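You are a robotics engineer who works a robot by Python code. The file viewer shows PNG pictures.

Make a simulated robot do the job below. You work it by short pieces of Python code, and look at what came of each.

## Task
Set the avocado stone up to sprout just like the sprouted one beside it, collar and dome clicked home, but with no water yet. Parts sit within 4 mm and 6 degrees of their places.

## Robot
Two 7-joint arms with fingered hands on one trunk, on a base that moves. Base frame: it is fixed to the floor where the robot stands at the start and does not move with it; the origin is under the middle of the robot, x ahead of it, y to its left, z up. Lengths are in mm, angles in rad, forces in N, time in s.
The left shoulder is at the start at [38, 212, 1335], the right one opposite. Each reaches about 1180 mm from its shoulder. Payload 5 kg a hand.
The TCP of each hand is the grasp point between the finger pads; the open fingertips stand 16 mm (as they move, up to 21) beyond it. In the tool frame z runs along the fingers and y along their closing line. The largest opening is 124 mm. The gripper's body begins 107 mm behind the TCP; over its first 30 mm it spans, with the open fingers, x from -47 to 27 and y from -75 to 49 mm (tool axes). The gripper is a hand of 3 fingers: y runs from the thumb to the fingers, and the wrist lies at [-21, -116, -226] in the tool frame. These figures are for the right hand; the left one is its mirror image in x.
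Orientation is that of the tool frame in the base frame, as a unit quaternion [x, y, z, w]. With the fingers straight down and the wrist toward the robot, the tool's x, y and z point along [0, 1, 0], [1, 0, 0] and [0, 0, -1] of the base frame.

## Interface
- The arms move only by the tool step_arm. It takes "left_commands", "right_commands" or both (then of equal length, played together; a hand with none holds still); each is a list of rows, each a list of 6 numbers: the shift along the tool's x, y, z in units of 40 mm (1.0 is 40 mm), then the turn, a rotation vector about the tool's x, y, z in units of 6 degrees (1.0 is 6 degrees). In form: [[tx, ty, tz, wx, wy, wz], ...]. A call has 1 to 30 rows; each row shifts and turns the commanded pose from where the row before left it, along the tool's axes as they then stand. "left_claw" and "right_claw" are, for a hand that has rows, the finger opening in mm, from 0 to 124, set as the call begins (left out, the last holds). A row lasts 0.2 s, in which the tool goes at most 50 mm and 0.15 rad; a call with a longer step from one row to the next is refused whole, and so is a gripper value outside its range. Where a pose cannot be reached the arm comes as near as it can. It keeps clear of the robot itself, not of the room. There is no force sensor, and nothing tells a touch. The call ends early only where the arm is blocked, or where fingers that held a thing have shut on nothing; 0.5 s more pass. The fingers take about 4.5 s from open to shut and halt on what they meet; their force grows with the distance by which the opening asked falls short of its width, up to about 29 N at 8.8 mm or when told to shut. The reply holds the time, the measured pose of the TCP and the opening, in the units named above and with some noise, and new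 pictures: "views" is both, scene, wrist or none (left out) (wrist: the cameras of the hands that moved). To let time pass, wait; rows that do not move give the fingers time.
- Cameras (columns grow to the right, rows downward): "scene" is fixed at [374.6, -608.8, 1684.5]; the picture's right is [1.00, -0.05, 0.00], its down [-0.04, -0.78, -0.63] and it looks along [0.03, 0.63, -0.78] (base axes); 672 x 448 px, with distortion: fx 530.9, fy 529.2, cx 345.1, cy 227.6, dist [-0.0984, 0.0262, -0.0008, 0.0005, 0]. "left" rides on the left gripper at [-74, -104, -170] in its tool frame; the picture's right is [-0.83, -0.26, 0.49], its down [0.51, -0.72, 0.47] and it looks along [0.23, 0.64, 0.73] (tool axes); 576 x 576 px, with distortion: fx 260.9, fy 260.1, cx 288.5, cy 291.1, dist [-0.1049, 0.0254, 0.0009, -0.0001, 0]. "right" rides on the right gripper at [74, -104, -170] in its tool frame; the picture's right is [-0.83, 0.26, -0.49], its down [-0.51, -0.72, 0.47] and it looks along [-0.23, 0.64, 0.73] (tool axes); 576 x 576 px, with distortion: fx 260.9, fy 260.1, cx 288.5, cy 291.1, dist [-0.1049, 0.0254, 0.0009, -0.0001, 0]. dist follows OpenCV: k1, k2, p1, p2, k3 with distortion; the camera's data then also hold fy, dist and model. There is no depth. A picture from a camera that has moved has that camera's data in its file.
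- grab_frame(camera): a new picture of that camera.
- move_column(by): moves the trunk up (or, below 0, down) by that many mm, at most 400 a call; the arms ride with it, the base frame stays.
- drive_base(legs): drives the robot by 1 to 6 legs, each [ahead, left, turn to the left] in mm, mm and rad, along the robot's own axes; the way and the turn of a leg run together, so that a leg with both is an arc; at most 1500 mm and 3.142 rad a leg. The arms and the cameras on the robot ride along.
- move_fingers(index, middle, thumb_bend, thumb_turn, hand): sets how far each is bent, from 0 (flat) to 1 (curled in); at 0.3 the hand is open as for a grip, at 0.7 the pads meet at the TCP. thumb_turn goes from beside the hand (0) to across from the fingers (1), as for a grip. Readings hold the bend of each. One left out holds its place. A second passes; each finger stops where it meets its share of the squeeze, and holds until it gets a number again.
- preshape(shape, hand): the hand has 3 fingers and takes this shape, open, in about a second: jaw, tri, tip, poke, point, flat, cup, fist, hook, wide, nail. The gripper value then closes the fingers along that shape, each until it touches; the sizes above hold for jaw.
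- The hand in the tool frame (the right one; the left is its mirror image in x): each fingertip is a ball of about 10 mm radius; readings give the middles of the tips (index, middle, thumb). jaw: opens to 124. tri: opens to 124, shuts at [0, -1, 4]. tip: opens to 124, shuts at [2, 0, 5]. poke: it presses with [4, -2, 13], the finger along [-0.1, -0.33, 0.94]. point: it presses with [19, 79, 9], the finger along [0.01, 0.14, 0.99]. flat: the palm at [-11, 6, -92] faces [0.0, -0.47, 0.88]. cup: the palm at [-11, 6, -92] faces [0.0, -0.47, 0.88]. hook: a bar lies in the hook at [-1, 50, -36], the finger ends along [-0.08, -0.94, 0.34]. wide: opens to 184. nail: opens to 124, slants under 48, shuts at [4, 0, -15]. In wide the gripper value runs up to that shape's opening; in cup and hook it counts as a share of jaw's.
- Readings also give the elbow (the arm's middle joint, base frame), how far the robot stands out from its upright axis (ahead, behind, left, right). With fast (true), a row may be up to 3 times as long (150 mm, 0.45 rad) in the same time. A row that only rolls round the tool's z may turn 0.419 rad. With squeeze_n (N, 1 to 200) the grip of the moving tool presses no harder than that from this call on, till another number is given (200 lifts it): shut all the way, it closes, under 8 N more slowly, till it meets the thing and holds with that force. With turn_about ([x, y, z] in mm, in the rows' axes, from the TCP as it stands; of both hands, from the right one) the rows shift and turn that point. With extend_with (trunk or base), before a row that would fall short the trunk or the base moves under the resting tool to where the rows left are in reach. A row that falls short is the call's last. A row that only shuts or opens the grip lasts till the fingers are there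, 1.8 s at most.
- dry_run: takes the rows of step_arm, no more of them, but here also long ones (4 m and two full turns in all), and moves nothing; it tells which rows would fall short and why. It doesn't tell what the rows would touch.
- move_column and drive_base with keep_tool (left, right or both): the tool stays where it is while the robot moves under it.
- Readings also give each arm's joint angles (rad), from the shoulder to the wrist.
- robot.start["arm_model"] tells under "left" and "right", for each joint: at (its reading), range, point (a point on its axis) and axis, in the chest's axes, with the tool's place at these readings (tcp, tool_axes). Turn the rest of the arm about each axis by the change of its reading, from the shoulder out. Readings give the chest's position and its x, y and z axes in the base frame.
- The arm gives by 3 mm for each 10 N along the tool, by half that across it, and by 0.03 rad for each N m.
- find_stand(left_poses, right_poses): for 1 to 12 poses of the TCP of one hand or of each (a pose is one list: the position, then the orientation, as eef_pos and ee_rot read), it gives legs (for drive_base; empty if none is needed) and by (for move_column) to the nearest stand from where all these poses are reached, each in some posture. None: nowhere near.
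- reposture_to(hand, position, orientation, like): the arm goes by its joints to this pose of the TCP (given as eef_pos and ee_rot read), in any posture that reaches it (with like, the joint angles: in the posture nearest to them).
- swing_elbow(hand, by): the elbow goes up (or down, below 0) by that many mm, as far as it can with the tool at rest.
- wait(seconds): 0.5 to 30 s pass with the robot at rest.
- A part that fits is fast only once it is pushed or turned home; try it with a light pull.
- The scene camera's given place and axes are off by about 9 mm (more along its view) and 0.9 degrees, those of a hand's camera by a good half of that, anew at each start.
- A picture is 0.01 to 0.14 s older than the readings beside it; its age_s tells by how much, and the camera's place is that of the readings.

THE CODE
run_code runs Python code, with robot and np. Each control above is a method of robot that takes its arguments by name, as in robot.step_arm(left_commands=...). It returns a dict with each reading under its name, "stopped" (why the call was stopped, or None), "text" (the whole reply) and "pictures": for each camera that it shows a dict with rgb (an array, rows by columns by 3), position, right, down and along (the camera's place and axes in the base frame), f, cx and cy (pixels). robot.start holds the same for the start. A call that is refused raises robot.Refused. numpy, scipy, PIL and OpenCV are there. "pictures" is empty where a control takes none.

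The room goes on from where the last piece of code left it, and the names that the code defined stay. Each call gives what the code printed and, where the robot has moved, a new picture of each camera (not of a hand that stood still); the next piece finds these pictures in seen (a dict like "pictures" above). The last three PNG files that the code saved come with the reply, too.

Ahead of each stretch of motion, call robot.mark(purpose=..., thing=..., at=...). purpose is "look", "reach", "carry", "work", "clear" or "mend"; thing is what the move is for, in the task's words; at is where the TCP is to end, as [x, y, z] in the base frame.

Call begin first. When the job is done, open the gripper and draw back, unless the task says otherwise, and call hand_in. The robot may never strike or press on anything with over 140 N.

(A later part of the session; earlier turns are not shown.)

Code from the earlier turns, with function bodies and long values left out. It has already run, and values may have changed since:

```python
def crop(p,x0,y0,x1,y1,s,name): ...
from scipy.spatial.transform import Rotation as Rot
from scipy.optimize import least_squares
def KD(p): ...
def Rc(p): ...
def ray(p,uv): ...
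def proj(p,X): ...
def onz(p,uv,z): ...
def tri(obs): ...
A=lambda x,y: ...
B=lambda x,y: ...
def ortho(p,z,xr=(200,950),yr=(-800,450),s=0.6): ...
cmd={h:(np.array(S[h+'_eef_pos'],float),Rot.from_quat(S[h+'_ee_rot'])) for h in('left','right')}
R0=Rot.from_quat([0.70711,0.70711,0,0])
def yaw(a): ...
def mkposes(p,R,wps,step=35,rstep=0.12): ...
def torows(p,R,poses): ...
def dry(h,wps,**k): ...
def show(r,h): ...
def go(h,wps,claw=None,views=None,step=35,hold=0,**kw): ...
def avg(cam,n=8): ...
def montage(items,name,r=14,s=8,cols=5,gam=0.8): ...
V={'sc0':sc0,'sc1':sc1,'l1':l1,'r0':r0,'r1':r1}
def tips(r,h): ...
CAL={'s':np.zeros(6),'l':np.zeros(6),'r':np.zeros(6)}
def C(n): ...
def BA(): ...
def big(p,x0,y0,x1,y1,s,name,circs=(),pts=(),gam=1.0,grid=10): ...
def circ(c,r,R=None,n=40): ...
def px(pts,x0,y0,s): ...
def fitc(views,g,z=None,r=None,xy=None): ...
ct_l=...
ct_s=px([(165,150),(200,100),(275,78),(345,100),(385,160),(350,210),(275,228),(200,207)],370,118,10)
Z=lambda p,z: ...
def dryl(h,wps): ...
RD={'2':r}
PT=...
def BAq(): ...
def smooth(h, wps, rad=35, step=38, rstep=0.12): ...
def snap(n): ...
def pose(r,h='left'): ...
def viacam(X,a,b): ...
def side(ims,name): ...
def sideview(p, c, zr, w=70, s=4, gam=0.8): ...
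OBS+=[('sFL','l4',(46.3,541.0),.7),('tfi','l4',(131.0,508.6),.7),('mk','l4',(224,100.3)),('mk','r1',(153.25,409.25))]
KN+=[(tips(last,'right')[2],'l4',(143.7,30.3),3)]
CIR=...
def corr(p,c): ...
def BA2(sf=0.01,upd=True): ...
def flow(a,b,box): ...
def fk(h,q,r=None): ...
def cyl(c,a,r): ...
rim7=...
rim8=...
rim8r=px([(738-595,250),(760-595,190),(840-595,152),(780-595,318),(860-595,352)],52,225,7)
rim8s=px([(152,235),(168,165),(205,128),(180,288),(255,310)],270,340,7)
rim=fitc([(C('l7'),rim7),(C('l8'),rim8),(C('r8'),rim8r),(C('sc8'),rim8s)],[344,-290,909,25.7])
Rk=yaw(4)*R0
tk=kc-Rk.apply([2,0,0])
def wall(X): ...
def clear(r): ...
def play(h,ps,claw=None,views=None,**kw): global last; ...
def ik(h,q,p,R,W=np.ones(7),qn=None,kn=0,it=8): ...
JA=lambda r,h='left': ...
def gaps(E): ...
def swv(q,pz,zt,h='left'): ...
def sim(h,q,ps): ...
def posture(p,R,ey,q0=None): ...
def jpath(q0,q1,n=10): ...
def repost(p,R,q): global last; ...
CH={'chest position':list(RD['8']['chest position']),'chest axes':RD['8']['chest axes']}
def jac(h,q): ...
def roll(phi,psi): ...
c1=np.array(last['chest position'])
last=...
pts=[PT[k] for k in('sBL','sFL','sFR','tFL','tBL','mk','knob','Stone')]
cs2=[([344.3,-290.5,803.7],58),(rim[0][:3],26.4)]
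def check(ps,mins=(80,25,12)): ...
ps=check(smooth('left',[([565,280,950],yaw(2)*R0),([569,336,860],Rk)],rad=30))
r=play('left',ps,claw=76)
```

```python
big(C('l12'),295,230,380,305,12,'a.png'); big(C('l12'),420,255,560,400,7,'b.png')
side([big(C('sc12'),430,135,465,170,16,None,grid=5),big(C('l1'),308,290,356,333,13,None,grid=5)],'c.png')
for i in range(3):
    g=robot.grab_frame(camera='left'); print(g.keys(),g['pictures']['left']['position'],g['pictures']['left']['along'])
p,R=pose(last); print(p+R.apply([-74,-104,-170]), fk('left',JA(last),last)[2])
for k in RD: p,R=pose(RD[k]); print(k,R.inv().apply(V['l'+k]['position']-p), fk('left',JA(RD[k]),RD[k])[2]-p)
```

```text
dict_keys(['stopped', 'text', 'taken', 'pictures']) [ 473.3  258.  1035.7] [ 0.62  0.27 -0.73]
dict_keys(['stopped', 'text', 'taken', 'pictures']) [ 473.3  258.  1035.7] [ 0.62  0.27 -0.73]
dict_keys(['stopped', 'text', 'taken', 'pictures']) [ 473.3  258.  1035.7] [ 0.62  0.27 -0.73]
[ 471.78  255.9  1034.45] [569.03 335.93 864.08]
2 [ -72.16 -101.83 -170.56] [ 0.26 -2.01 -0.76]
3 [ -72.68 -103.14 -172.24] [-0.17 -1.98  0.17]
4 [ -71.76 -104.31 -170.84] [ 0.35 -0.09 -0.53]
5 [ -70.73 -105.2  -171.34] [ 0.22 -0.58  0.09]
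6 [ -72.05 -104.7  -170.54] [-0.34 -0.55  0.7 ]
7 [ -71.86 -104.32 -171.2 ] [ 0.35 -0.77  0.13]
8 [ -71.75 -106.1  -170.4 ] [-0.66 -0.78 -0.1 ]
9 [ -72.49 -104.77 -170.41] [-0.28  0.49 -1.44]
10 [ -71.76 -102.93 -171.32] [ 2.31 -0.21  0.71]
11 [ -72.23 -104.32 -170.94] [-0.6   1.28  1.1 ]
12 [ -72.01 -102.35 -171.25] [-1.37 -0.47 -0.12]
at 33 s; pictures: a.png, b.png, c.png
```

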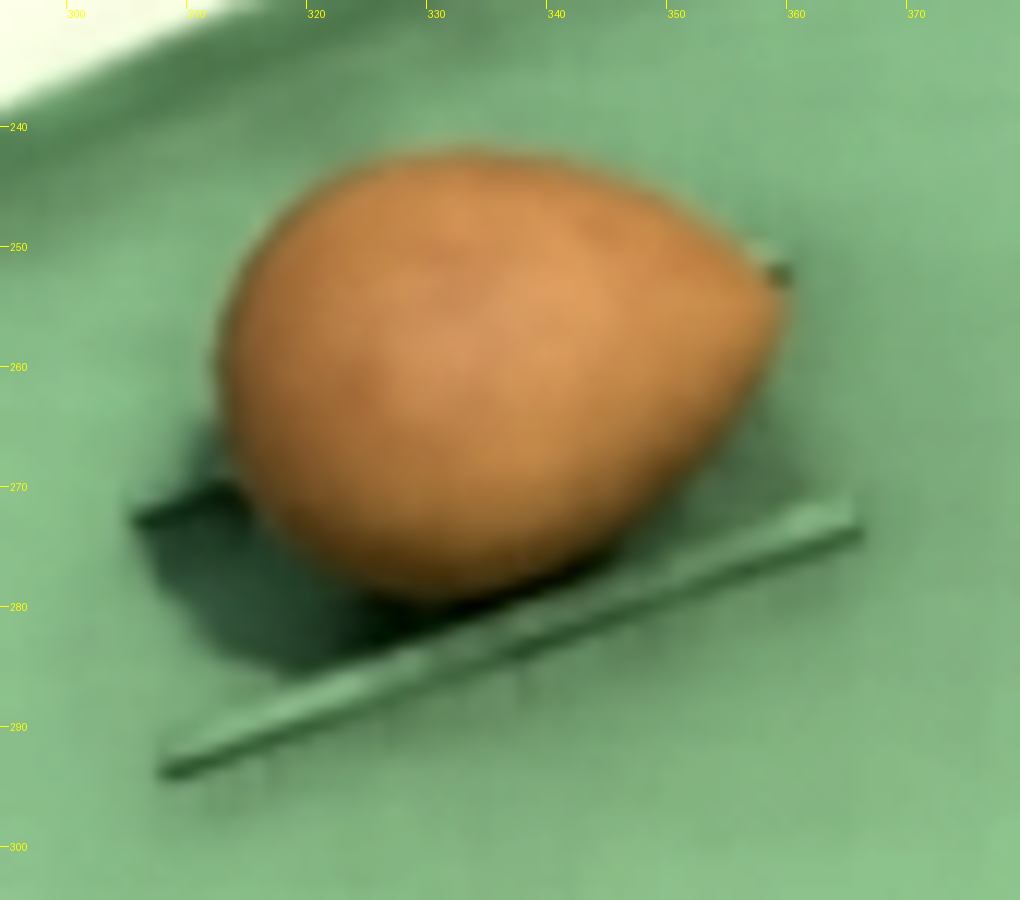

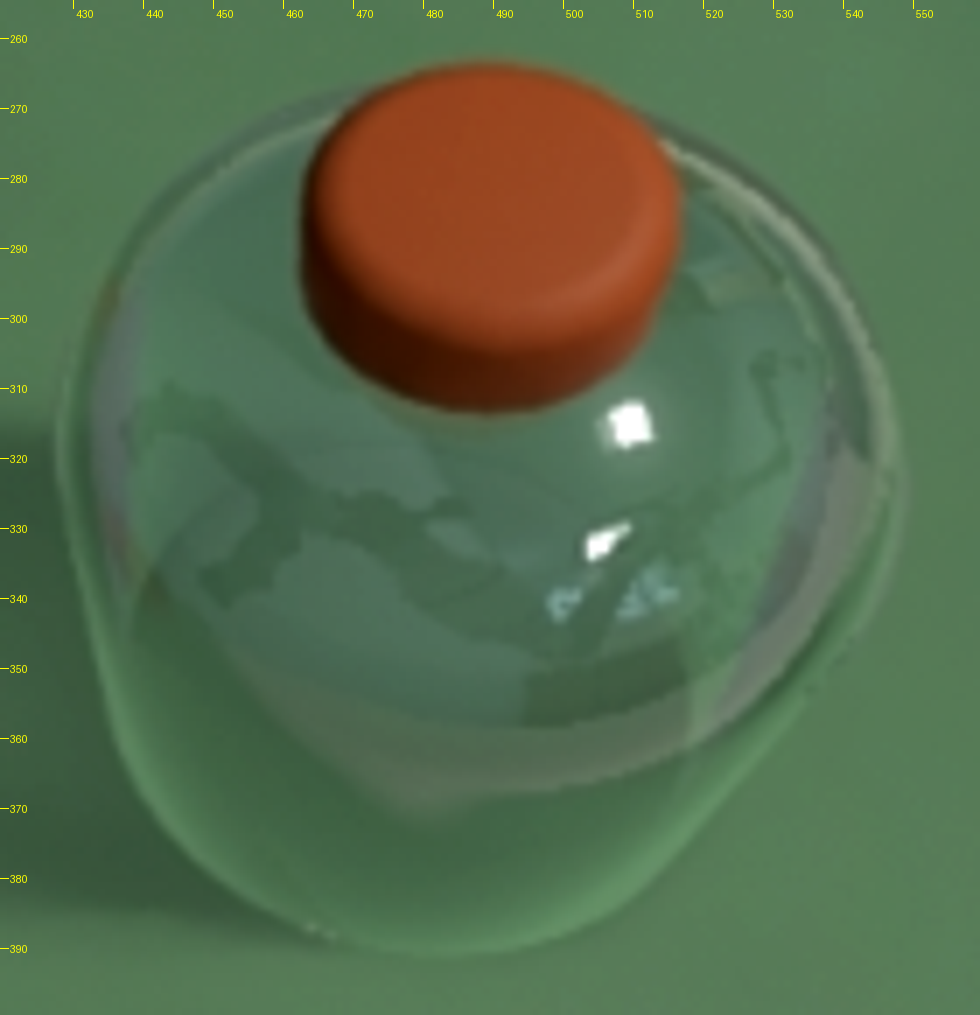

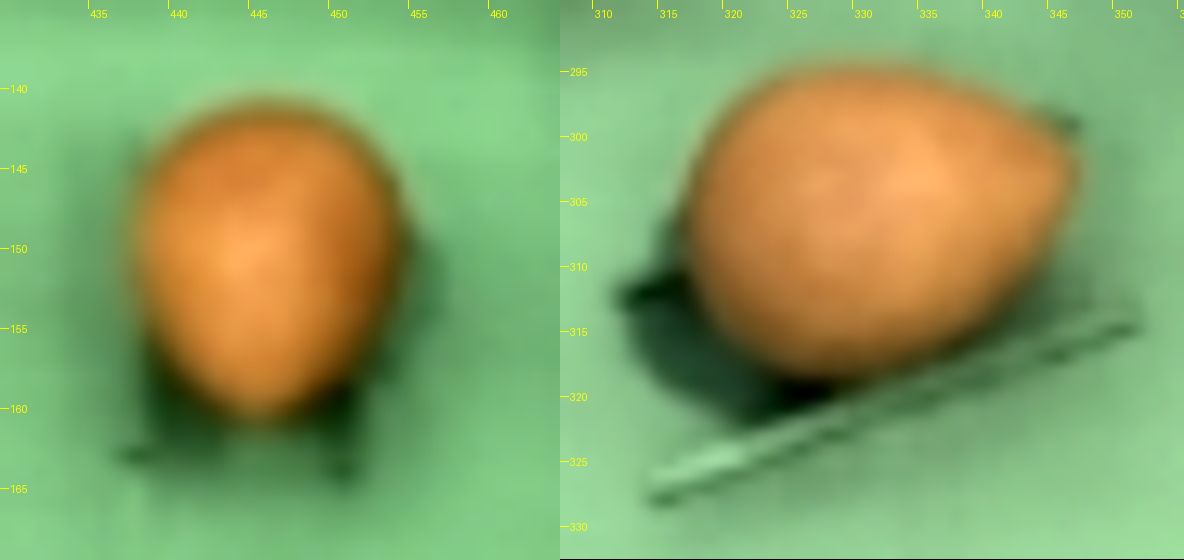

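```python
DV={}
def C(n):
    q=corr(V[n],CAL[n[0]]); return corr(q,DV[n]) if n in DV else q
def cres(p,c,r,uvs,R=None):
    q=proj(p,circ(c,r,R,n=240)); U=np.array(uvs); j=np.argmin(((U[:,None]-q[None])**2).sum(2),1)
    t=q[(j+1)%240]-q[j-1]; t/=np.linalg.norm(t,axis=1)[:,None]; dd=U-q[j]; return t[:,0]*dd[:,1]-t[:,1]*dd[:,0]
ct_12=px([(287,590),(300,510),(345,425),(420,355),(490,317),(570,305),(650,325),(720,380),(762,460),(775,550),(757,650),(705,745),(630,810),(530,842),(400,808),(335,745),(298,670)],250,315,9)
cf_12=px([(590,289),(690,315),(775,380),(830,470),(848,570),(835,680),(780,790),(690,865),(600,893)],250,315,9)
kt_12=px([(310,190),(340,115),(410,72),(490,60),(575,82),(650,135),(682,215),(655,290),(590,335),(500,346),(410,322),(340,265)],420,255,7)
db_12=px([(125,780),(200,872),(310,932),(440,957),(560,937),(640,892)],420,255,7)
CIR+=[('ct',[('l1',ct_l),('sc1',ct_s),('l12',ct_12)],[568.5,342,810,26.3]),
('cf',[('l1',px([(200,554),(265,575),(310,630),(327,700),(310,770),(260,825),(195,845),(130,825)],295,285,7)),('sc1',px([(150,185),(180,240),(350,255),(396,185)],370,118,10)),('l12',cf_12)],[568.5,342,799,30.3]),
('kt',[('l1',px([(688,360),(710,312),(762,292),(815,315),(836,365),(812,415),(760,430),(708,408)],295,285,7)),('sc1',px([(202,285),(250,248),(302,285),(250,320)],370,118,10)),('l12',kt_12)],[541,209,893,11]),
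('db',[('l1',px([(740,650),(800,692),(870,702),(940,682),(995,625),(1014,555)],295,285,7)),('sc1',px([(98,640),(140,698),(225,718),(305,703),(355,650)],370,118,10)),('l12',db_12),('l2',px([(790,65),(860,55),(950,88),(1020,155),(1068,250),(1082,330)],240,475,6))],[541,209,786,30])]
OBS=[o for o in OBS if o[0] not in('knob','Stone')]
OBS+=[('tBL','l12',(257.3,201.3)),('ribA','l12',px([(160,776)],295,230,12)[0]),('ribA','l1',px([(648-560,502)],308,290,13)[0]),('ribA','l2',px([(33,100)],240,475,6)[0],1.5),
('ribB','l12',px([(864,538)],295,230,12)[0]),('ribB','l1',px([(1142-560,330)],308,290,13)[0]),('ribB','sc1',px([(122,458)],430,135,16)[0],1)]
def BA3():
    names=sorted({o[0] for o in OBS}); N=len(names)
    P0=[tri([(C(o[1]),o[2]) for o in OBS if o[0]==n])[0] for n in names]
    used=sorted({o[1] for o in OBS}|{k[1] for k in KN}|{v for c in CIR for v,_ in c[1]}); hv=[v for v in used if v[0]!='s']; M=len(CIR); k0=20+3*N+4*M
    def f(x,pr=False):
        cal={'s':x[:6],'l':x[6:12],'r':x[12:18]}; P=dict(zip(names,x[20:20+3*N].reshape(-1,3))); c0={n:corr(V[n],cal[n[0]]) for n in used}; cv=dict(c0)
        for v,d in zip(hv,x[k0:].reshape(-1,6)): cv[v]=corr(c0[v],d)
        res=[x[:6]/[7,7,14,.9,.9,.9],x[6:12]/[4,4,10,.5,.5,.5],x[12:18]/[4,4,10,.5,.5,.5],(x[k0:].reshape(-1,6)/[1,1,1,.2,.2,.2]).ravel()]
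        for o in OBS:
            e=proj(cv[o[1]],P[o[0]])[0]-o[2]; res.append(e/(o[3] if len(o)>3 else .5))
            if pr and abs(e).max()>.7: print(o[:2],e)
        for X,v,uv,s in KN:
            own=np.linalg.norm(X-V[v]['position'])<300; res.append((proj((c0 if own else cv)[v],X)[0]-uv)/s)
        for n in names:
            if n[0]=='t': res.append([(P[n][2]-x[18])/.3])
            if n[0]=='s': res.append([(P[n][2]-x[19])/.3])
        Y=dict(zip([c[0] for c in CIR],x[20+3*N:k0].reshape(-1,4)))
        for c in CIR:
            y=Y[c[0]]
            for v,uvs in c[1]: res.append(cres(cv[v],y[:3],y[3],uvs)/.6)
            if pr: print(c[0],y)
        for a,b in(('ct','cf'),('kt','db'),('ci','co')): res.append((Y[a][:2]-Y[b][:2])/.1)
        res.append((Y['mc'][2:]-Y['co'][2:])/.2); res.append((Y['mc'][:2]-P['mk'][:2])/.3)
        return np.concatenate(res)
    s=least_squares(f,np.r_[CAL['s'][:6],CAL['l'][:6],CAL['r'][:6],783,880,np.ravel(P0),np.ravel([c[2] for c in CIR]),np.zeros(6*len(hv))],loss='soft_l1',max_nfev=25); x=s.x; f(x,True)
    print('cost',s.cost,x[:18].reshape(3,6),x[18:20],sep='\n')
    CAL.update(s=x[:6],l=x[6:12],r=x[12:18]); PT.update(zip(names,x[20:20+3*N].reshape(-1,3))); DV.update(zip(hv,x[k0:].reshape(-1,6))); print(DV); print({k:PT[k] for k in('ribA','ribB','mk')})
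    return dict(zip([c[0] for c in CIR],x[20+3*N:k0].reshape(-1,4)))
Y=BA3()
Mt=np.mean([pose(RD[k])[1].inv().apply(V['l'+k]['position']-pose(RD[k])[0]) for k in RD],0)
MR=Rot.concatenate([pose(RD[k])[1].inv()*Rot.from_matrix(Rc(V['l'+k]).T) for k in RD]).mean()
CT=dict(V['l12']); CT['position']=Mt; CT['right'],CT['down'],CT['along']=MR.as_matrix().T; CT=corr(CT,CAL['l'])
def tcpof(p):
    R=Rot.from_matrix(Rc(p).T@Rc(CT)); return p['position']-R.apply(CT['position']),R
p,R=tcpof(C('l12')); print('tcp by picture',p,'collar top in tool',R.inv().apply(Y['ct'][:3]-p))
```

```text
('tfo', 'sc1') [-0.1 -0.8]
ci [ 343.44 -289.8   802.3    38.44]
co [ 343.45 -289.79  805.78   57.71]
mc [ 402.49 -517.37  805.79   57.58]
vr [650.09 143.71 906.32  25.69]
ct [566.94 341.04 810.7   26.29]
cf [566.94 341.05 800.54  30.27]
kt [539.81 208.7  894.66  10.72]
db [539.81 208.7  787.58  30.38]
cost
53.635847705327954
[[11.71  6.5  -4.73  1.2  -0.24 -0.81]
 [ 4.75 -2.22 17.5  -0.07  0.02 -0.  ]
 [ 3.38 -4.77 -5.07  0.22  0.09  0.1 ]]
[783.26 880.88]
{'l1': array([-0.13, -0.45, -0.41,  0.05,  0.07,  0.09]), 'l12': array([-0.37, -0.12,  0.31, -0.  , -0.04, -0.02]), 'l2': array([ 0.19,  0.23,  0.54, -0.07, -0.01,  0.08]), 'l4': array([-0.  , -0.2 , -0.29, -0.04,  0.07, -0.25]), 'r0': array([ 0.06,  0.37,  0.24,  0.12, -0.06,  0.04]), 'r1': array([ 0.53, -0.07, -0.37,  0.  ,  0.02, -0.01]), 'r2': array([ 0.05,  0.01,  0.04,  0.02, -0.03, -0.02])}
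{'ribA': array([665.03, 322.69, 789.74]), 'ribB': array([652.75, 254.6 , 788.4 ]), 'mk': array([ 402.4 , -517.49, 1023.73])}
tcp by picture [572.43 336.95 864.53] collar top in tool [ 4.46 -5.12 53.84]
at 33 s; pictures: none, as the robot has not moved
```

```python
cmd['left']=(cmd['left'][0]+[2,.7,3.3],cmd['left'][1])
tk=np.array([566.6,339,0])
ps=check(smooth('left',[(Z(tk,807),Rk)],step=20))
r=play('left',ps,claw=72); clear(r)
snap('13'); print(tcpof(C('l13'))[0])
kcs=[(Y[k][:3],Y[k][3]) for k in('ct','cf')]
big(C('l13'),220,280,340,420,8,'a.png',kcs,tips(r,'left')); big(C('sc13'),360,95,440,165,12,'b.png',kcs,tips(r,'left'))
print(tips(r,'left'))
```

```text
5 rows; gaps [150.53  40.1   19.38] q [ 0.56  0.54  0.17  1.44  0.56 -1.18 -0.15] q4max 1.50 elbow [ 26.99 244.03 954.8 ]
t 34.5 stopped None
  eef_pos [564.9, 341.4, 807.2]
  ee_rot [0.683, 0.73, 0.0, 0.0]
  width 71.9
  bend [0.47, 0.47, 0.47, 1.0]
  fingertips [[-9.2, 45.8, 5.3], [16.1, 45.3, 5.3], [-0.1, -45.9, 4.3]]
  joint angles [0.564, 0.534, 0.182, 1.443, 0.562, -1.189, -0.161]
  elbow [26.7, 242.7, 952.1]
  err [-1.7  2.4  0.2] [ 0.    0.   -0.19] chest [-141.5, -215.4, 1340.5]
wall gap elbow 163.99450164976713 forearm 40.30187979983201 wrist 16.111966607243517
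[567.14 340.63 806.72]
[[611.21 335.26 801.9 ]
 [609.03 360.47 801.9 ]
 [519.11 338.25 802.9 ]]
at 35 s; pictures: scene, left, a.png, b.png
```

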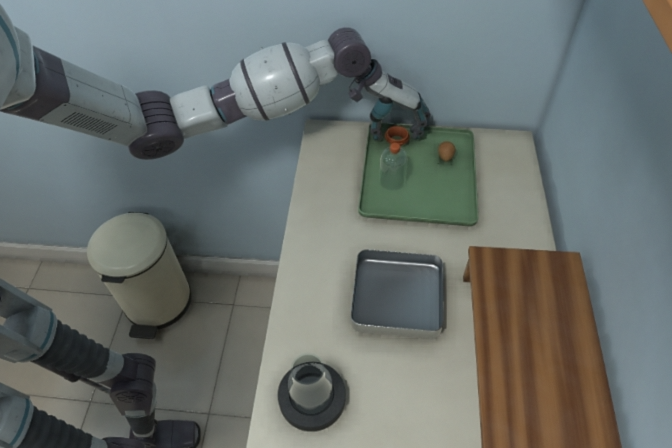

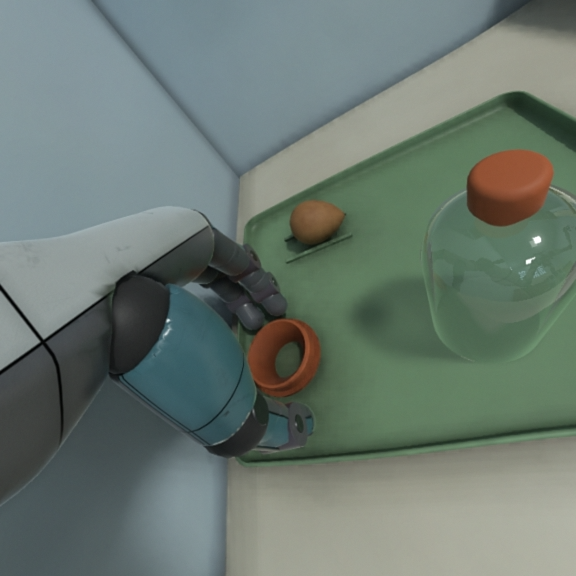

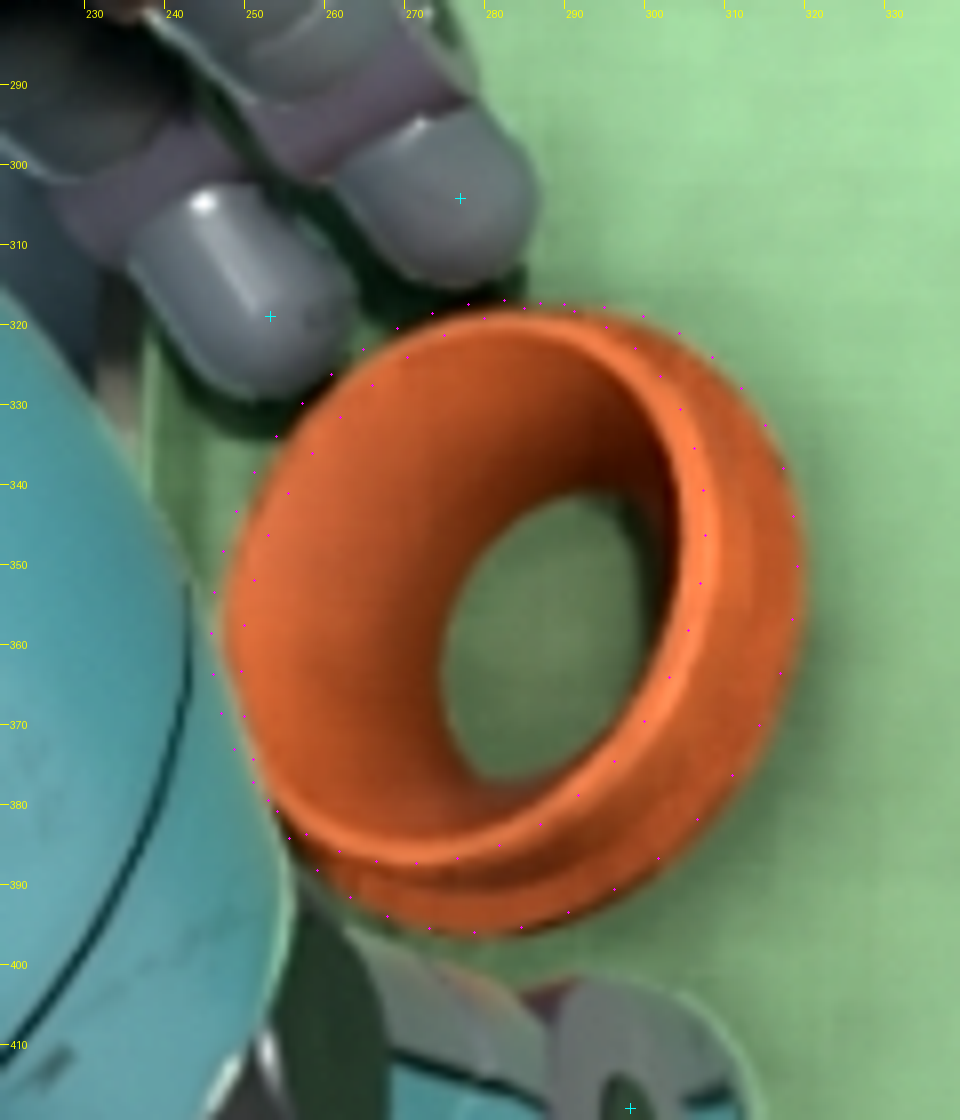

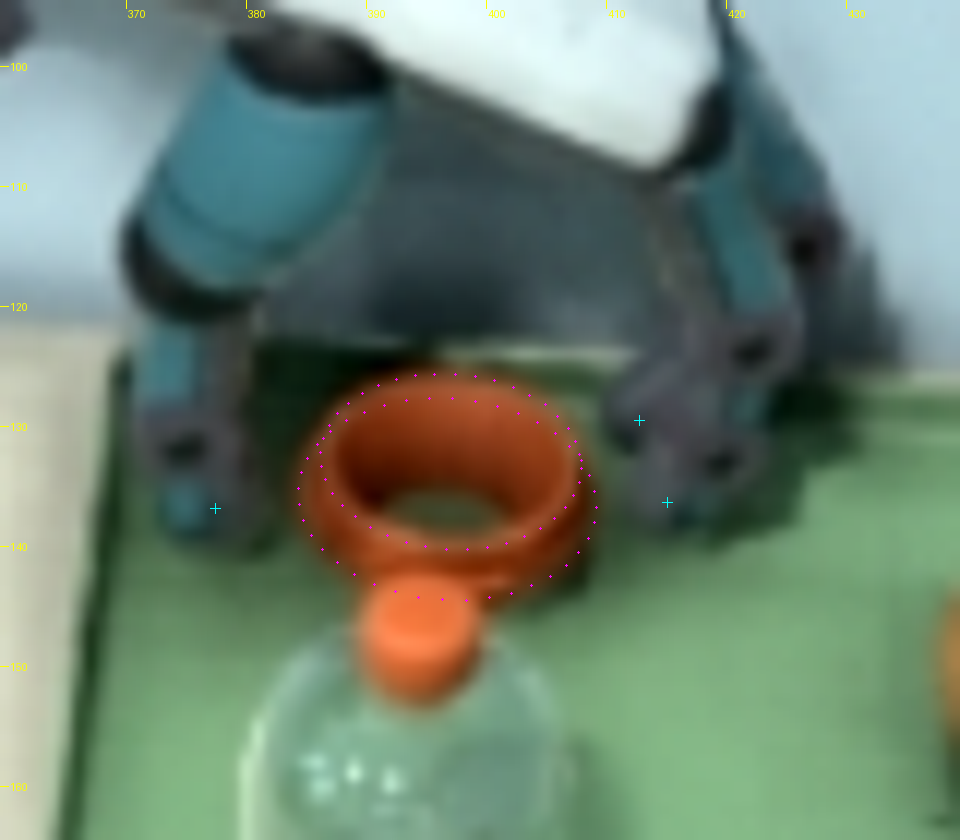

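```python
tk=tk+[.3,-2,0]
r=go('left',[(Z(tk,808),Rk)],claw=0,hold=4,squeeze_n=22)
snap('14'); print(tcpof(C('l14'))[0])
big(C('l14'),220,280,340,420,8,'a.png',kcs,tips(r,'left')); big(C('sc14'),360,95,440,165,12,'b.png',kcs,tips(r,'left'))
```

```text
t 36.0 stopped None
  eef_pos [565.6, 338.1, 808.7]
  ee_rot [0.683, 0.73, 0.0, 0.0]
  width 50.8
  bend [0.55, 0.55, 0.53, 1.0]
  fingertips [[-9.0, 32.6, 5.1], [16.0, 33.0, 3.0], [0.3, -37.5, 2.8]]
  joint angles [0.562, 0.532, 0.18, 1.452, 0.557, -1.192, -0.155]
  elbow [23.3, 243.9, 954.6]
  err [-1.3  1.1  0.7] [ 0.    0.   -0.19] chest [-141.7, -215.6, 1340.5]
[565.76 339.1  808.77]
at 36 s; pictures: scene, left, a.png, b.png
```

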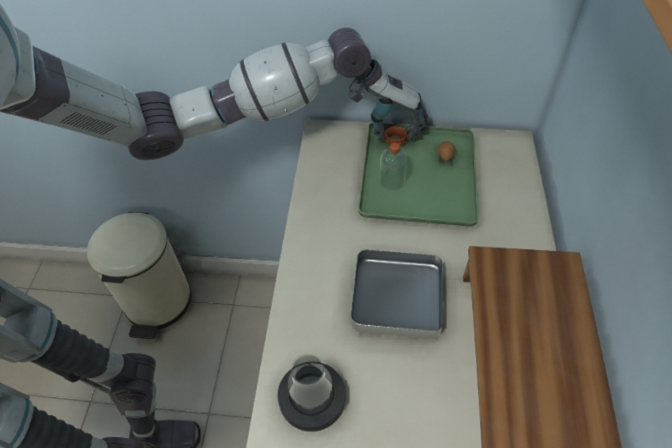

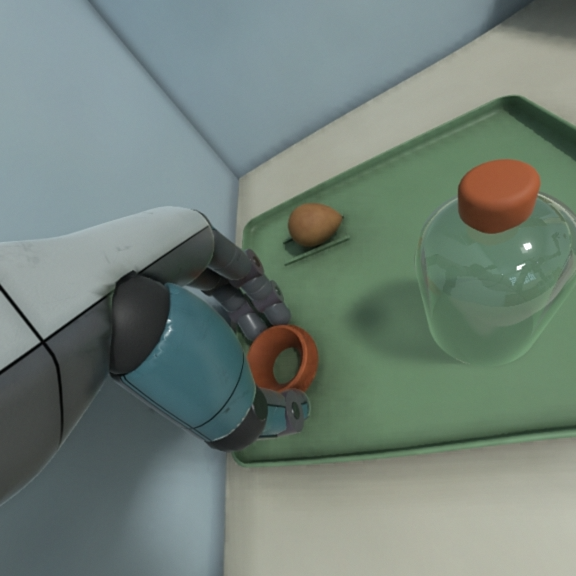

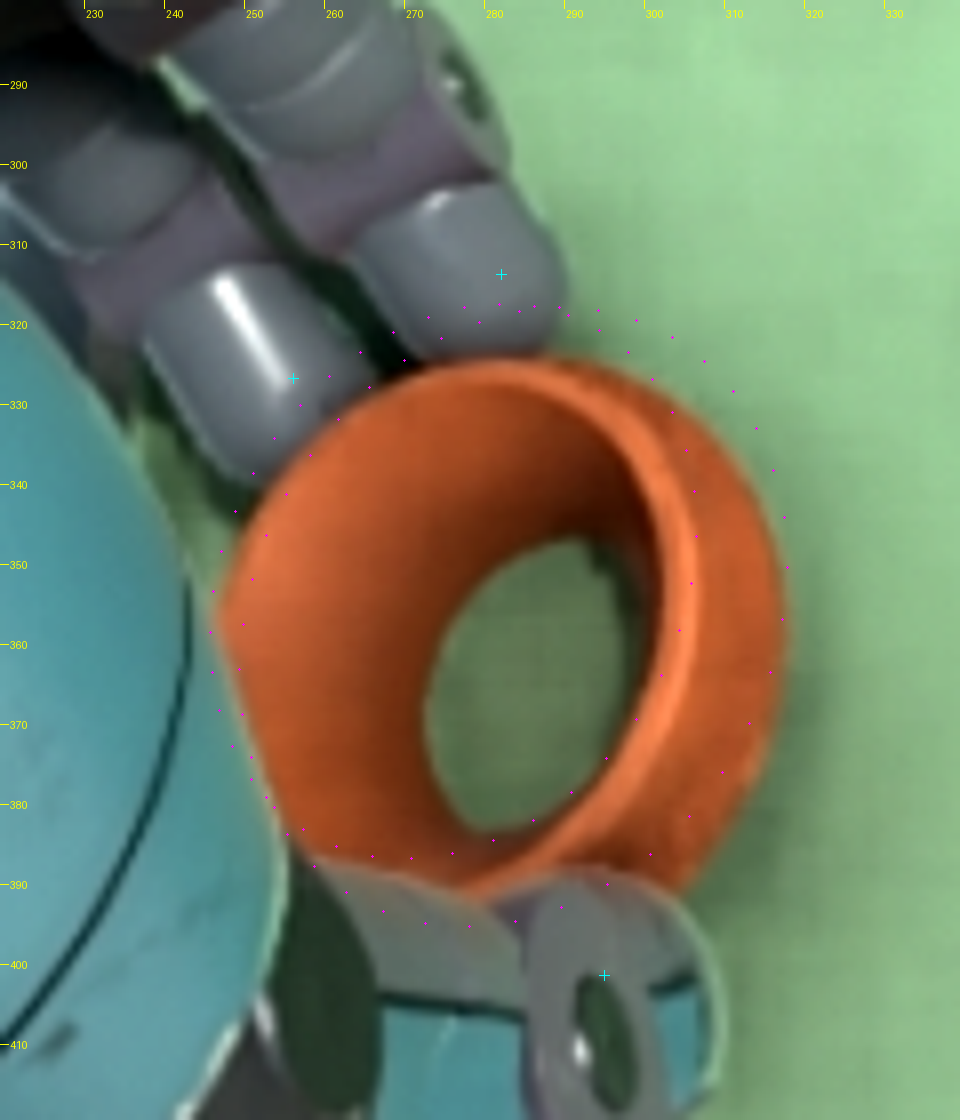

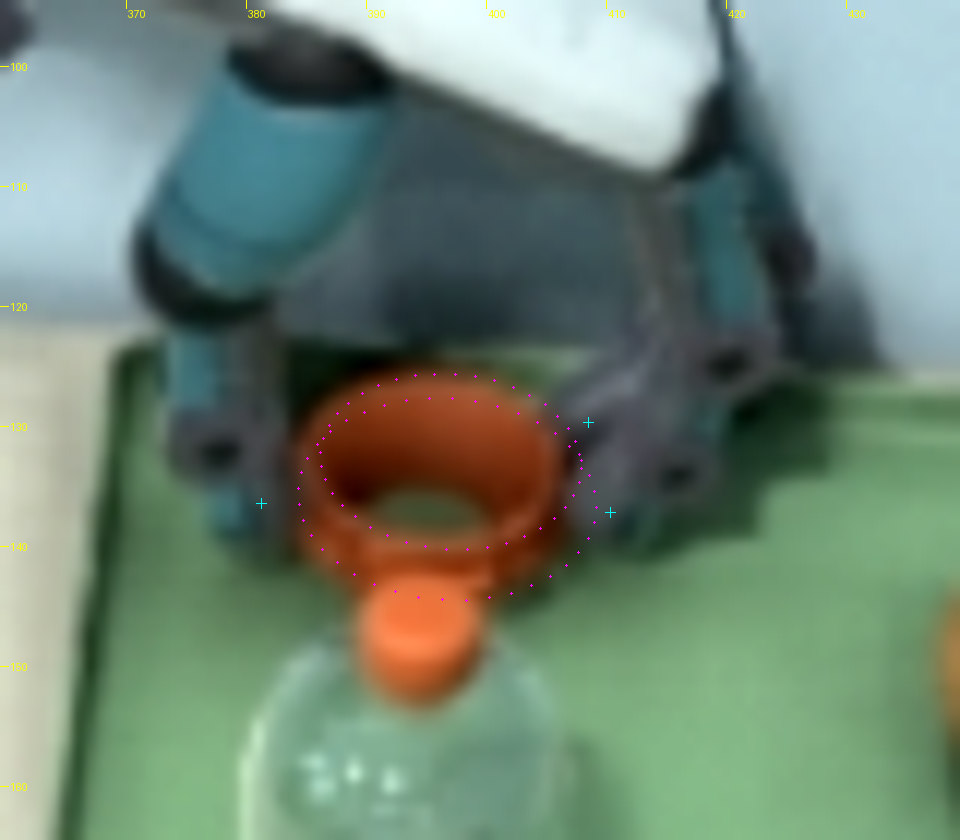

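```python
rim=fitc([(C('l7'),rim7),(C('l8'),rim8),(C('r8'),rim8r),(C('sc8'),rim8s)],[344,-290,909,25.7]);print(rim)
Rq=yaw(-40)*R0; tq=Z(rim[0],0)-Rq.apply([2,-2.5,0])
robot.mark(purpose='carry',thing='collar',at=list(Z(tq,919)))
ps=check(smooth('left',[([566,325,960],Rk),(Z(tq+[12,35,0],965),yaw(-38)*R0),(Z(tq,944),Rq)],rad=30))
r=play('left',ps); clear(r)
snap('15'); print(tcpof(C('l15'))[0])
big(C('l15'),220,290,350,420,8,'a.png',[(rim[0][:3],rim[0][3])]); 
side([big(C('sc15'),270,335,355,435,7,None,[(rim[0][:3],rim[0][3])],gam=.8),big(C('r15'),150,140,235,240,7,None,[(rim[0][:3],rim[0][3])],gam=.8)],'b.png')
```

```text
(array([ 343.03, -287.85,  909.91,   26.2 ]), 0.97)
24 rows; gaps [135.21  42.95  22.47] q [ 0.6   0.21 -0.66  2.24  0.34 -1.68  0.19] q4max 2.28 elbow [ 54.94  74.65 895.57]
t 41.4 stopped None
  eef_pos [343.2, -290.9, 939.6]
  ee_rot [0.906, 0.422, 0.002, -0.001]
  width 42.5
  bend [0.57, 0.56, 0.57, 1.0]
  fingertips [[-8.1, 29.4, 5.1], [16.4, 30.7, 5.1], [-0.5, -34.7, 3.1]]
  joint angles [0.6, 0.229, -0.674, 2.239, 0.335, -1.663, 0.201]
  elbow [50.4, 80.9, 898.9]
  err [-0.46  0.09 -4.4 ] [ 0.2  -0.16 -0.05] chest [-141.3, -215.2, 1340.9]
wall gap elbow 321.3513256912007 forearm 437.25053330706123 wrist 590.8148690801808
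[ 342.46 -289.97  938.16]
at 41 s; pictures: scene, left, a.png, b.png
```

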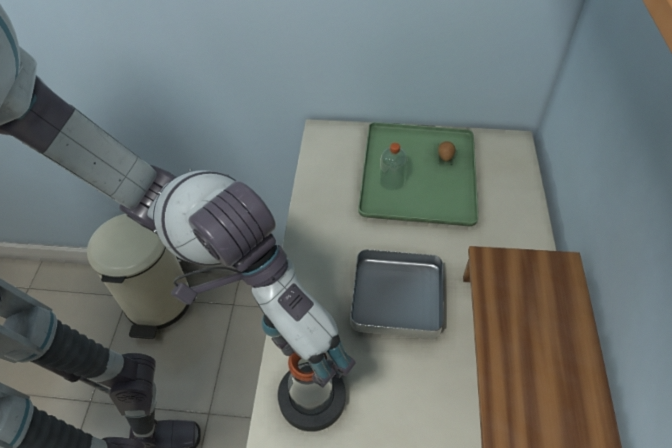

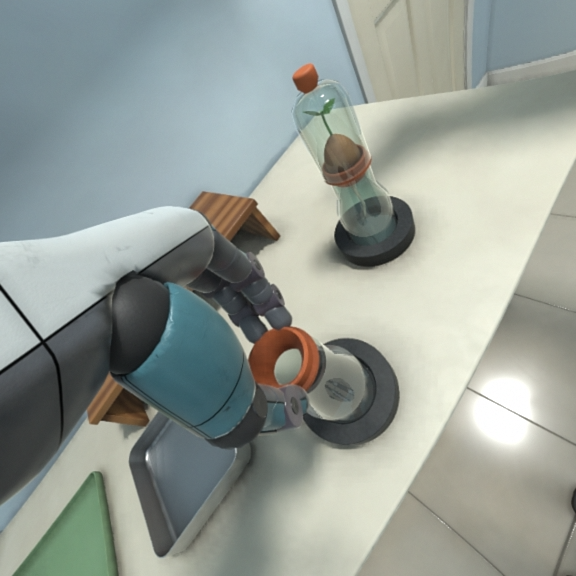

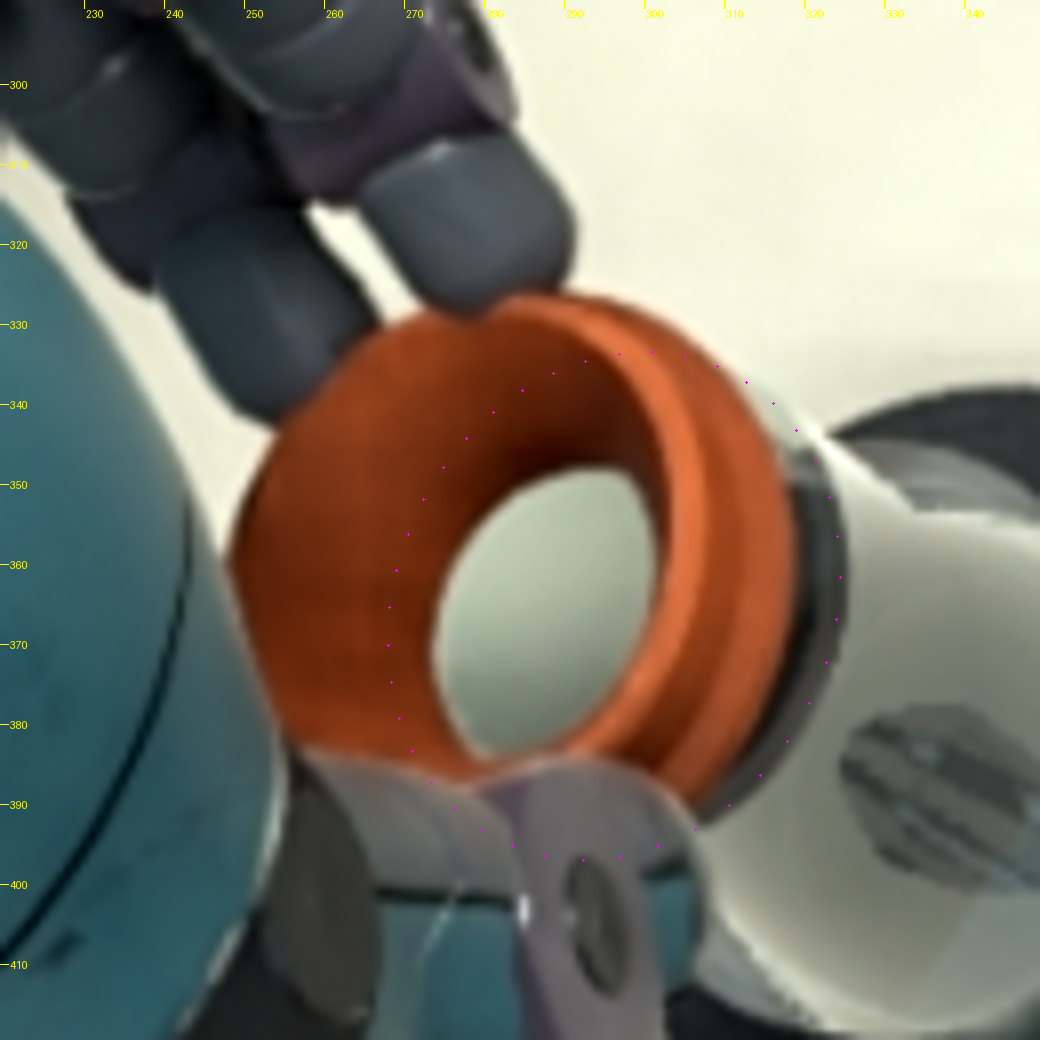

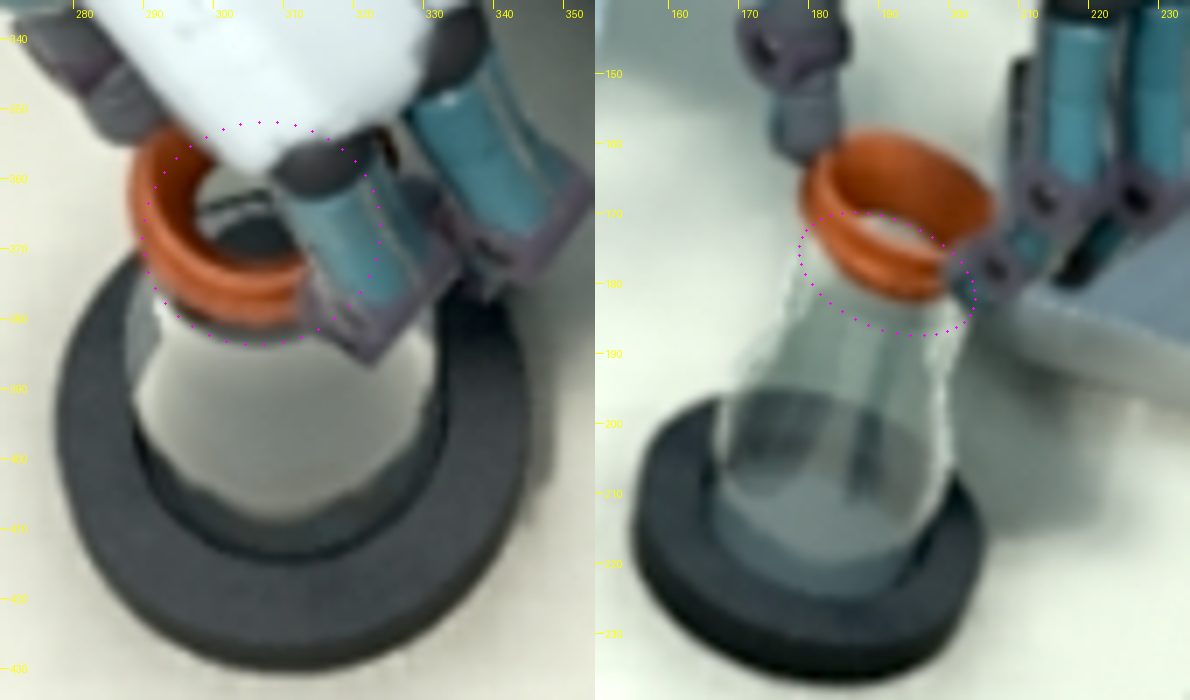

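```python
k13={'top':px([(224,600),(250,510),(310,410),(400,345),(500,312),(600,332),(670,385),(712,470),(722,550),(700,660),(640,760),(550,835),(430,866),(340,850)],220,280,8),
'fl':px([(580,305),(670,328),(745,385),(790,470),(807,570),(785,700),(720,815),(620,900),(490,938),(380,922)],220,280,8),
'hole':px([(595,491),(520,515),(465,580),(440,660),(452,740)],220,280,8),'ti':px([(600,360),(655,420),(680,510),(670,620),(620,730),(530,805),(420,838)],220,280,8)}
t13=fitc([(C('l13'),k13['top'])],Y['ct'],z=810.7); print(t13); KM={}
for k in k13:
    s=fitc([(C('l13'),k13[k])],Y['ct'],xy=t13[0][:2]); KM[k]=(s[0][2]-810.7,s[0][3]); print(k,KM[k],s[1])
def fitcollar(views,g,st=20):
    def f(x):
        R=Rot.from_rotvec(np.radians([x[3],x[4],0])); res=[x[3:]/st]
        for p,d,w in views:
            for k,uv in d.items(): res.append(w*cres(p,x[:3]+R.apply([0,0,KM[k][0]]),KM[k][1],uv,R))
        return np.concatenate(res)
    s=least_squares(f,[*g,0,0]); return s.x,round(float(np.sqrt(np.mean(s.fun**2))),2),np.sqrt(np.diag(np.linalg.inv(s.jac.T@s.jac)))*.4
k15={'top':px([(230,560),(248,490),(285,420),(380,330),(520,297),(600,320),(665,385),(700,460),(707,530),(688,630),(640,710),(590,750)],220,290,8),
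'fl':px([(590,292),(680,330),(750,400),(787,480),(794,560),(778,660),(735,750),(700,795)],220,290,8),
'hole':px([(595,468),(520,492),(462,555),(433,640),(445,710),(470,748)],220,290,8),'ti':px([(590,338),(640,395),(670,480),(660,590),(620,680),(560,735)],220,290,8)}
s15={'fl':px([(140,150),(128,195),(145,262),(190,308),(255,325),(295,320)],270,335,7)}
print(fitcollar([(C('l15'),k15,1)],[343,-288,936]))
kp=fitcollar([(C('l15'),k15,1),(C('sc15'),s15,1)],[343,-288,936]); print(kp)
rim15=px([(770,392),(815,440),(843,510),(848,580),(828,665),(780,750),(715,820)],220,290,8)
print('rim',fitc([(C('l15'),rim15)],rim[0],z=909.9,r=26.2))
def kc_(x):
    R=Rot.from_rotvec(np.radians([x[3],x[4],0])); return [(x[:3]+R.apply([0,0,h]),r,R) for h,r in KM.values()]
cs_=kc_(kp[0]); print([c[0] for c in cs_])
big(C('l15'),220,290,410,460,6,'a.png',cs_+[(Y['co'][:3],Y['co'][3])])
side([big(C('sc15'),270,335,355,435,7,None,cs_[:3],gam=.8),big(C('r15'),150,140,235,240,7,None,cs_[:3]+[(Y['co'][:3],Y['co'][3])],gam=.8)],'b.png')
sideview(C('l15'),PT['mk'],(860,1030),w=50,s=7).save('c.png')
```

```text
(array([565.58, 339.95, 810.7 ,  26.11]), 0.46)
top (np.float64(4.086120952706551e-08), np.float64(26.114982368015827)) 0.45
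fl (np.float64(-9.016117883705647), np.float64(30.274750235013226)) 0.18
hole (np.float64(106519517.75631513), np.float64(77945205.10205069)) 3.34
ti (np.float64(0.8371449822648174), np.float64(23.259232443830673)) 0.24
(array([ 343.31, -284.56,  935.72,   -0.05,    0.72]), 1.78, array([0.41, 0.13, 0.64, 0.32, 0.04]))
(array([ 344.64, -284.82,  933.65,   -0.32,    0.7 ]), 1.66, array([0.23, 0.1 , 0.37, 0.33, 0.04]))
rim (array([ 342.64, -288.62,  909.9 ,   26.2 ]), 0.27)
[array([ 344.64, -284.82,  933.65]), array([ 344.53, -284.87,  924.63]), array([1.29e+06, 5.95e+05, 1.07e+08]), array([ 344.65, -284.81,  934.48])]
at 41 s; pictures: a.png, b.png, c.png
```

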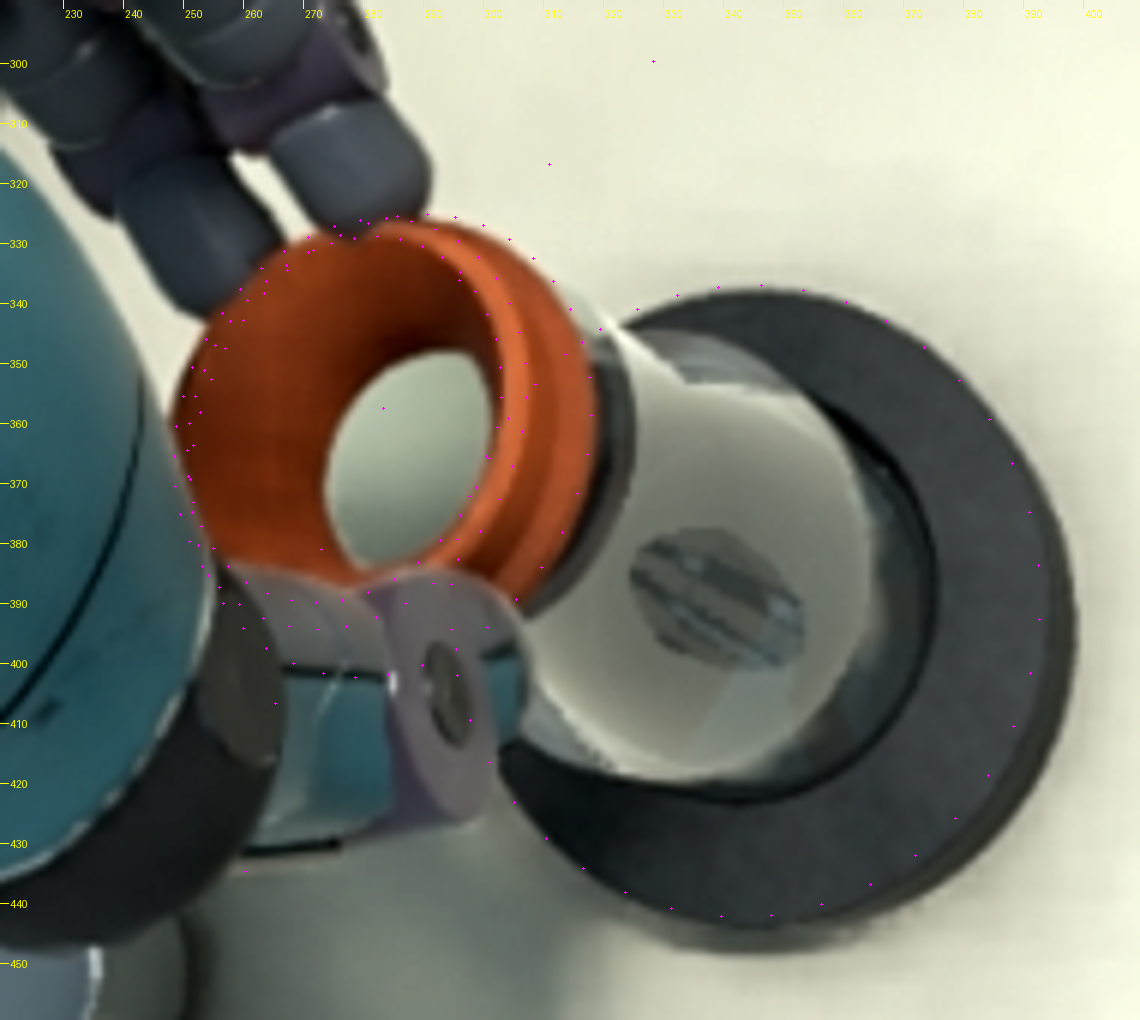

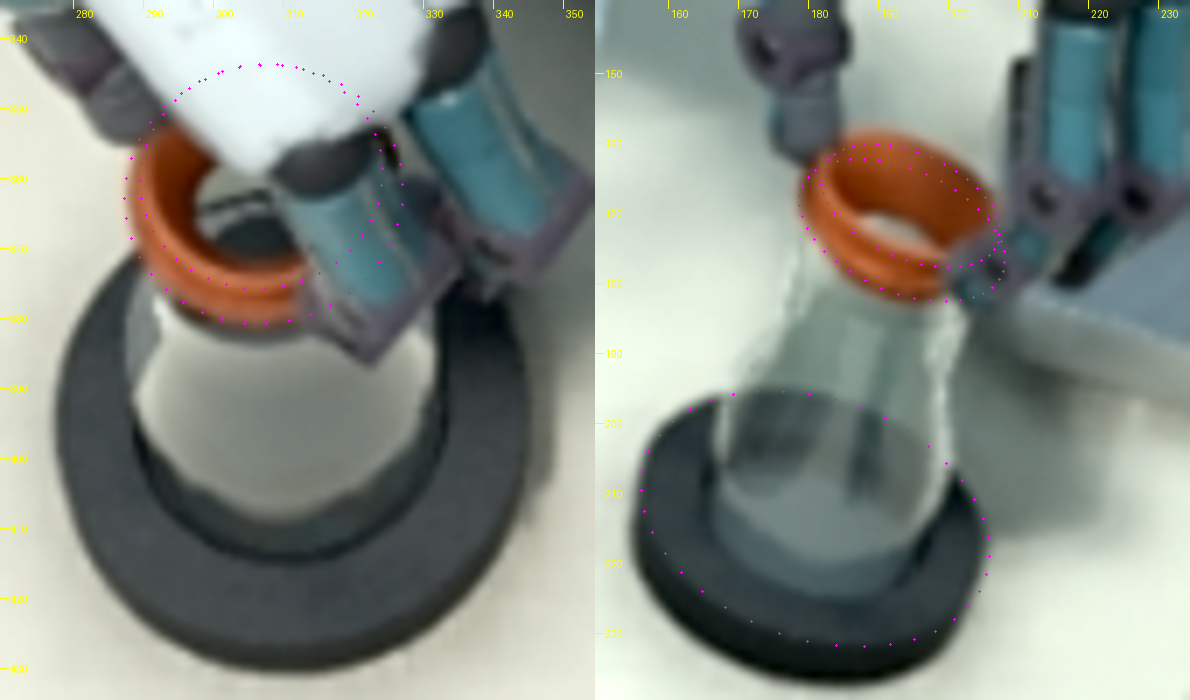

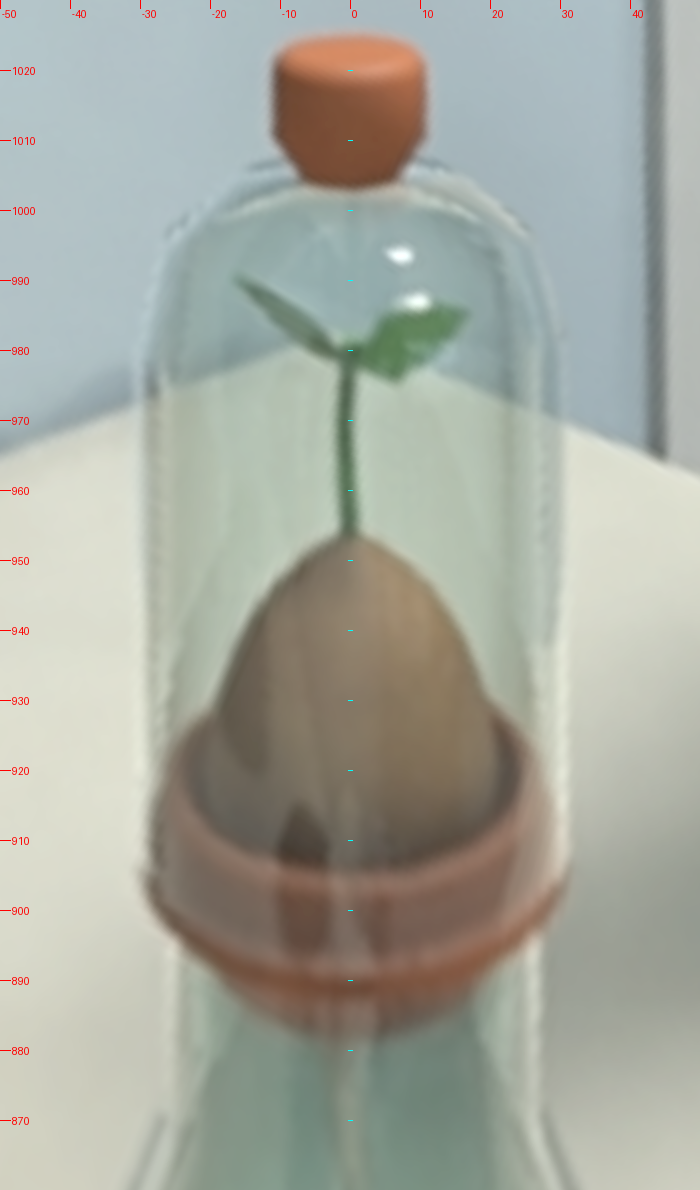

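```python
s=fitc([(C('l13'),k13['hole'])],[*t13[0][:2],787,17],xy=t13[0][:2],z=787); print(s); KM['hole']=(787-810.7,s[0][3])
print('check13',fitcollar([(C('l13'),k13,1)],t13[0][:3]))
print(fitcollar([(C('l15'),k15,1)],[343,-288,936]))
kp=fitcollar([(C('l15'),k15,1),(C('sc15'),s15,1)],[343,-288,936]); print(kp)
cs_=kc_(kp[0]); print([c[0] for c in cs_])
p,R=tcpof(C('l15')); print('in tool',R.inv().apply(kp[0][:3]-p))
big(C('l15'),220,290,350,420,8,'a.png',cs_)
side([big(C('sc15'),270,335,355,435,7,None,cs_[:3],gam=.8),big(C('r15'),150,140,235,240,7,None,cs_[:3]+[(Y['co'][:3],Y['co'][3])],gam=.8)],'b.png')
```

```text
(array([565.58, 339.95, 787.  ,  16.69]), 0.24)
check13 (array([565.89, 340.23, 810.04,   0.63,  -0.25]), 0.29, array([0.23, 0.21, 0.48, 0.33, 0.34]))
(array([ 343.68, -284.74,  935.25,    2.12,    0.43]), 0.52, array([0.53, 0.13, 0.81, 0.38, 0.38]))
(array([ 344.85, -284.94,  933.47,    2.31,   -0.25]), 0.51, array([0.24, 0.11, 0.37, 0.37, 0.28]))
[array([ 344.85, -284.94,  933.47]), array([ 344.89, -284.57,  924.46]), array([ 344.95, -283.98,  909.79]), array([ 344.85, -284.97,  934.3 ])]
in tool [ 5.36 -1.41  4.73]
at 41 s; pictures: a.png, b.png
```

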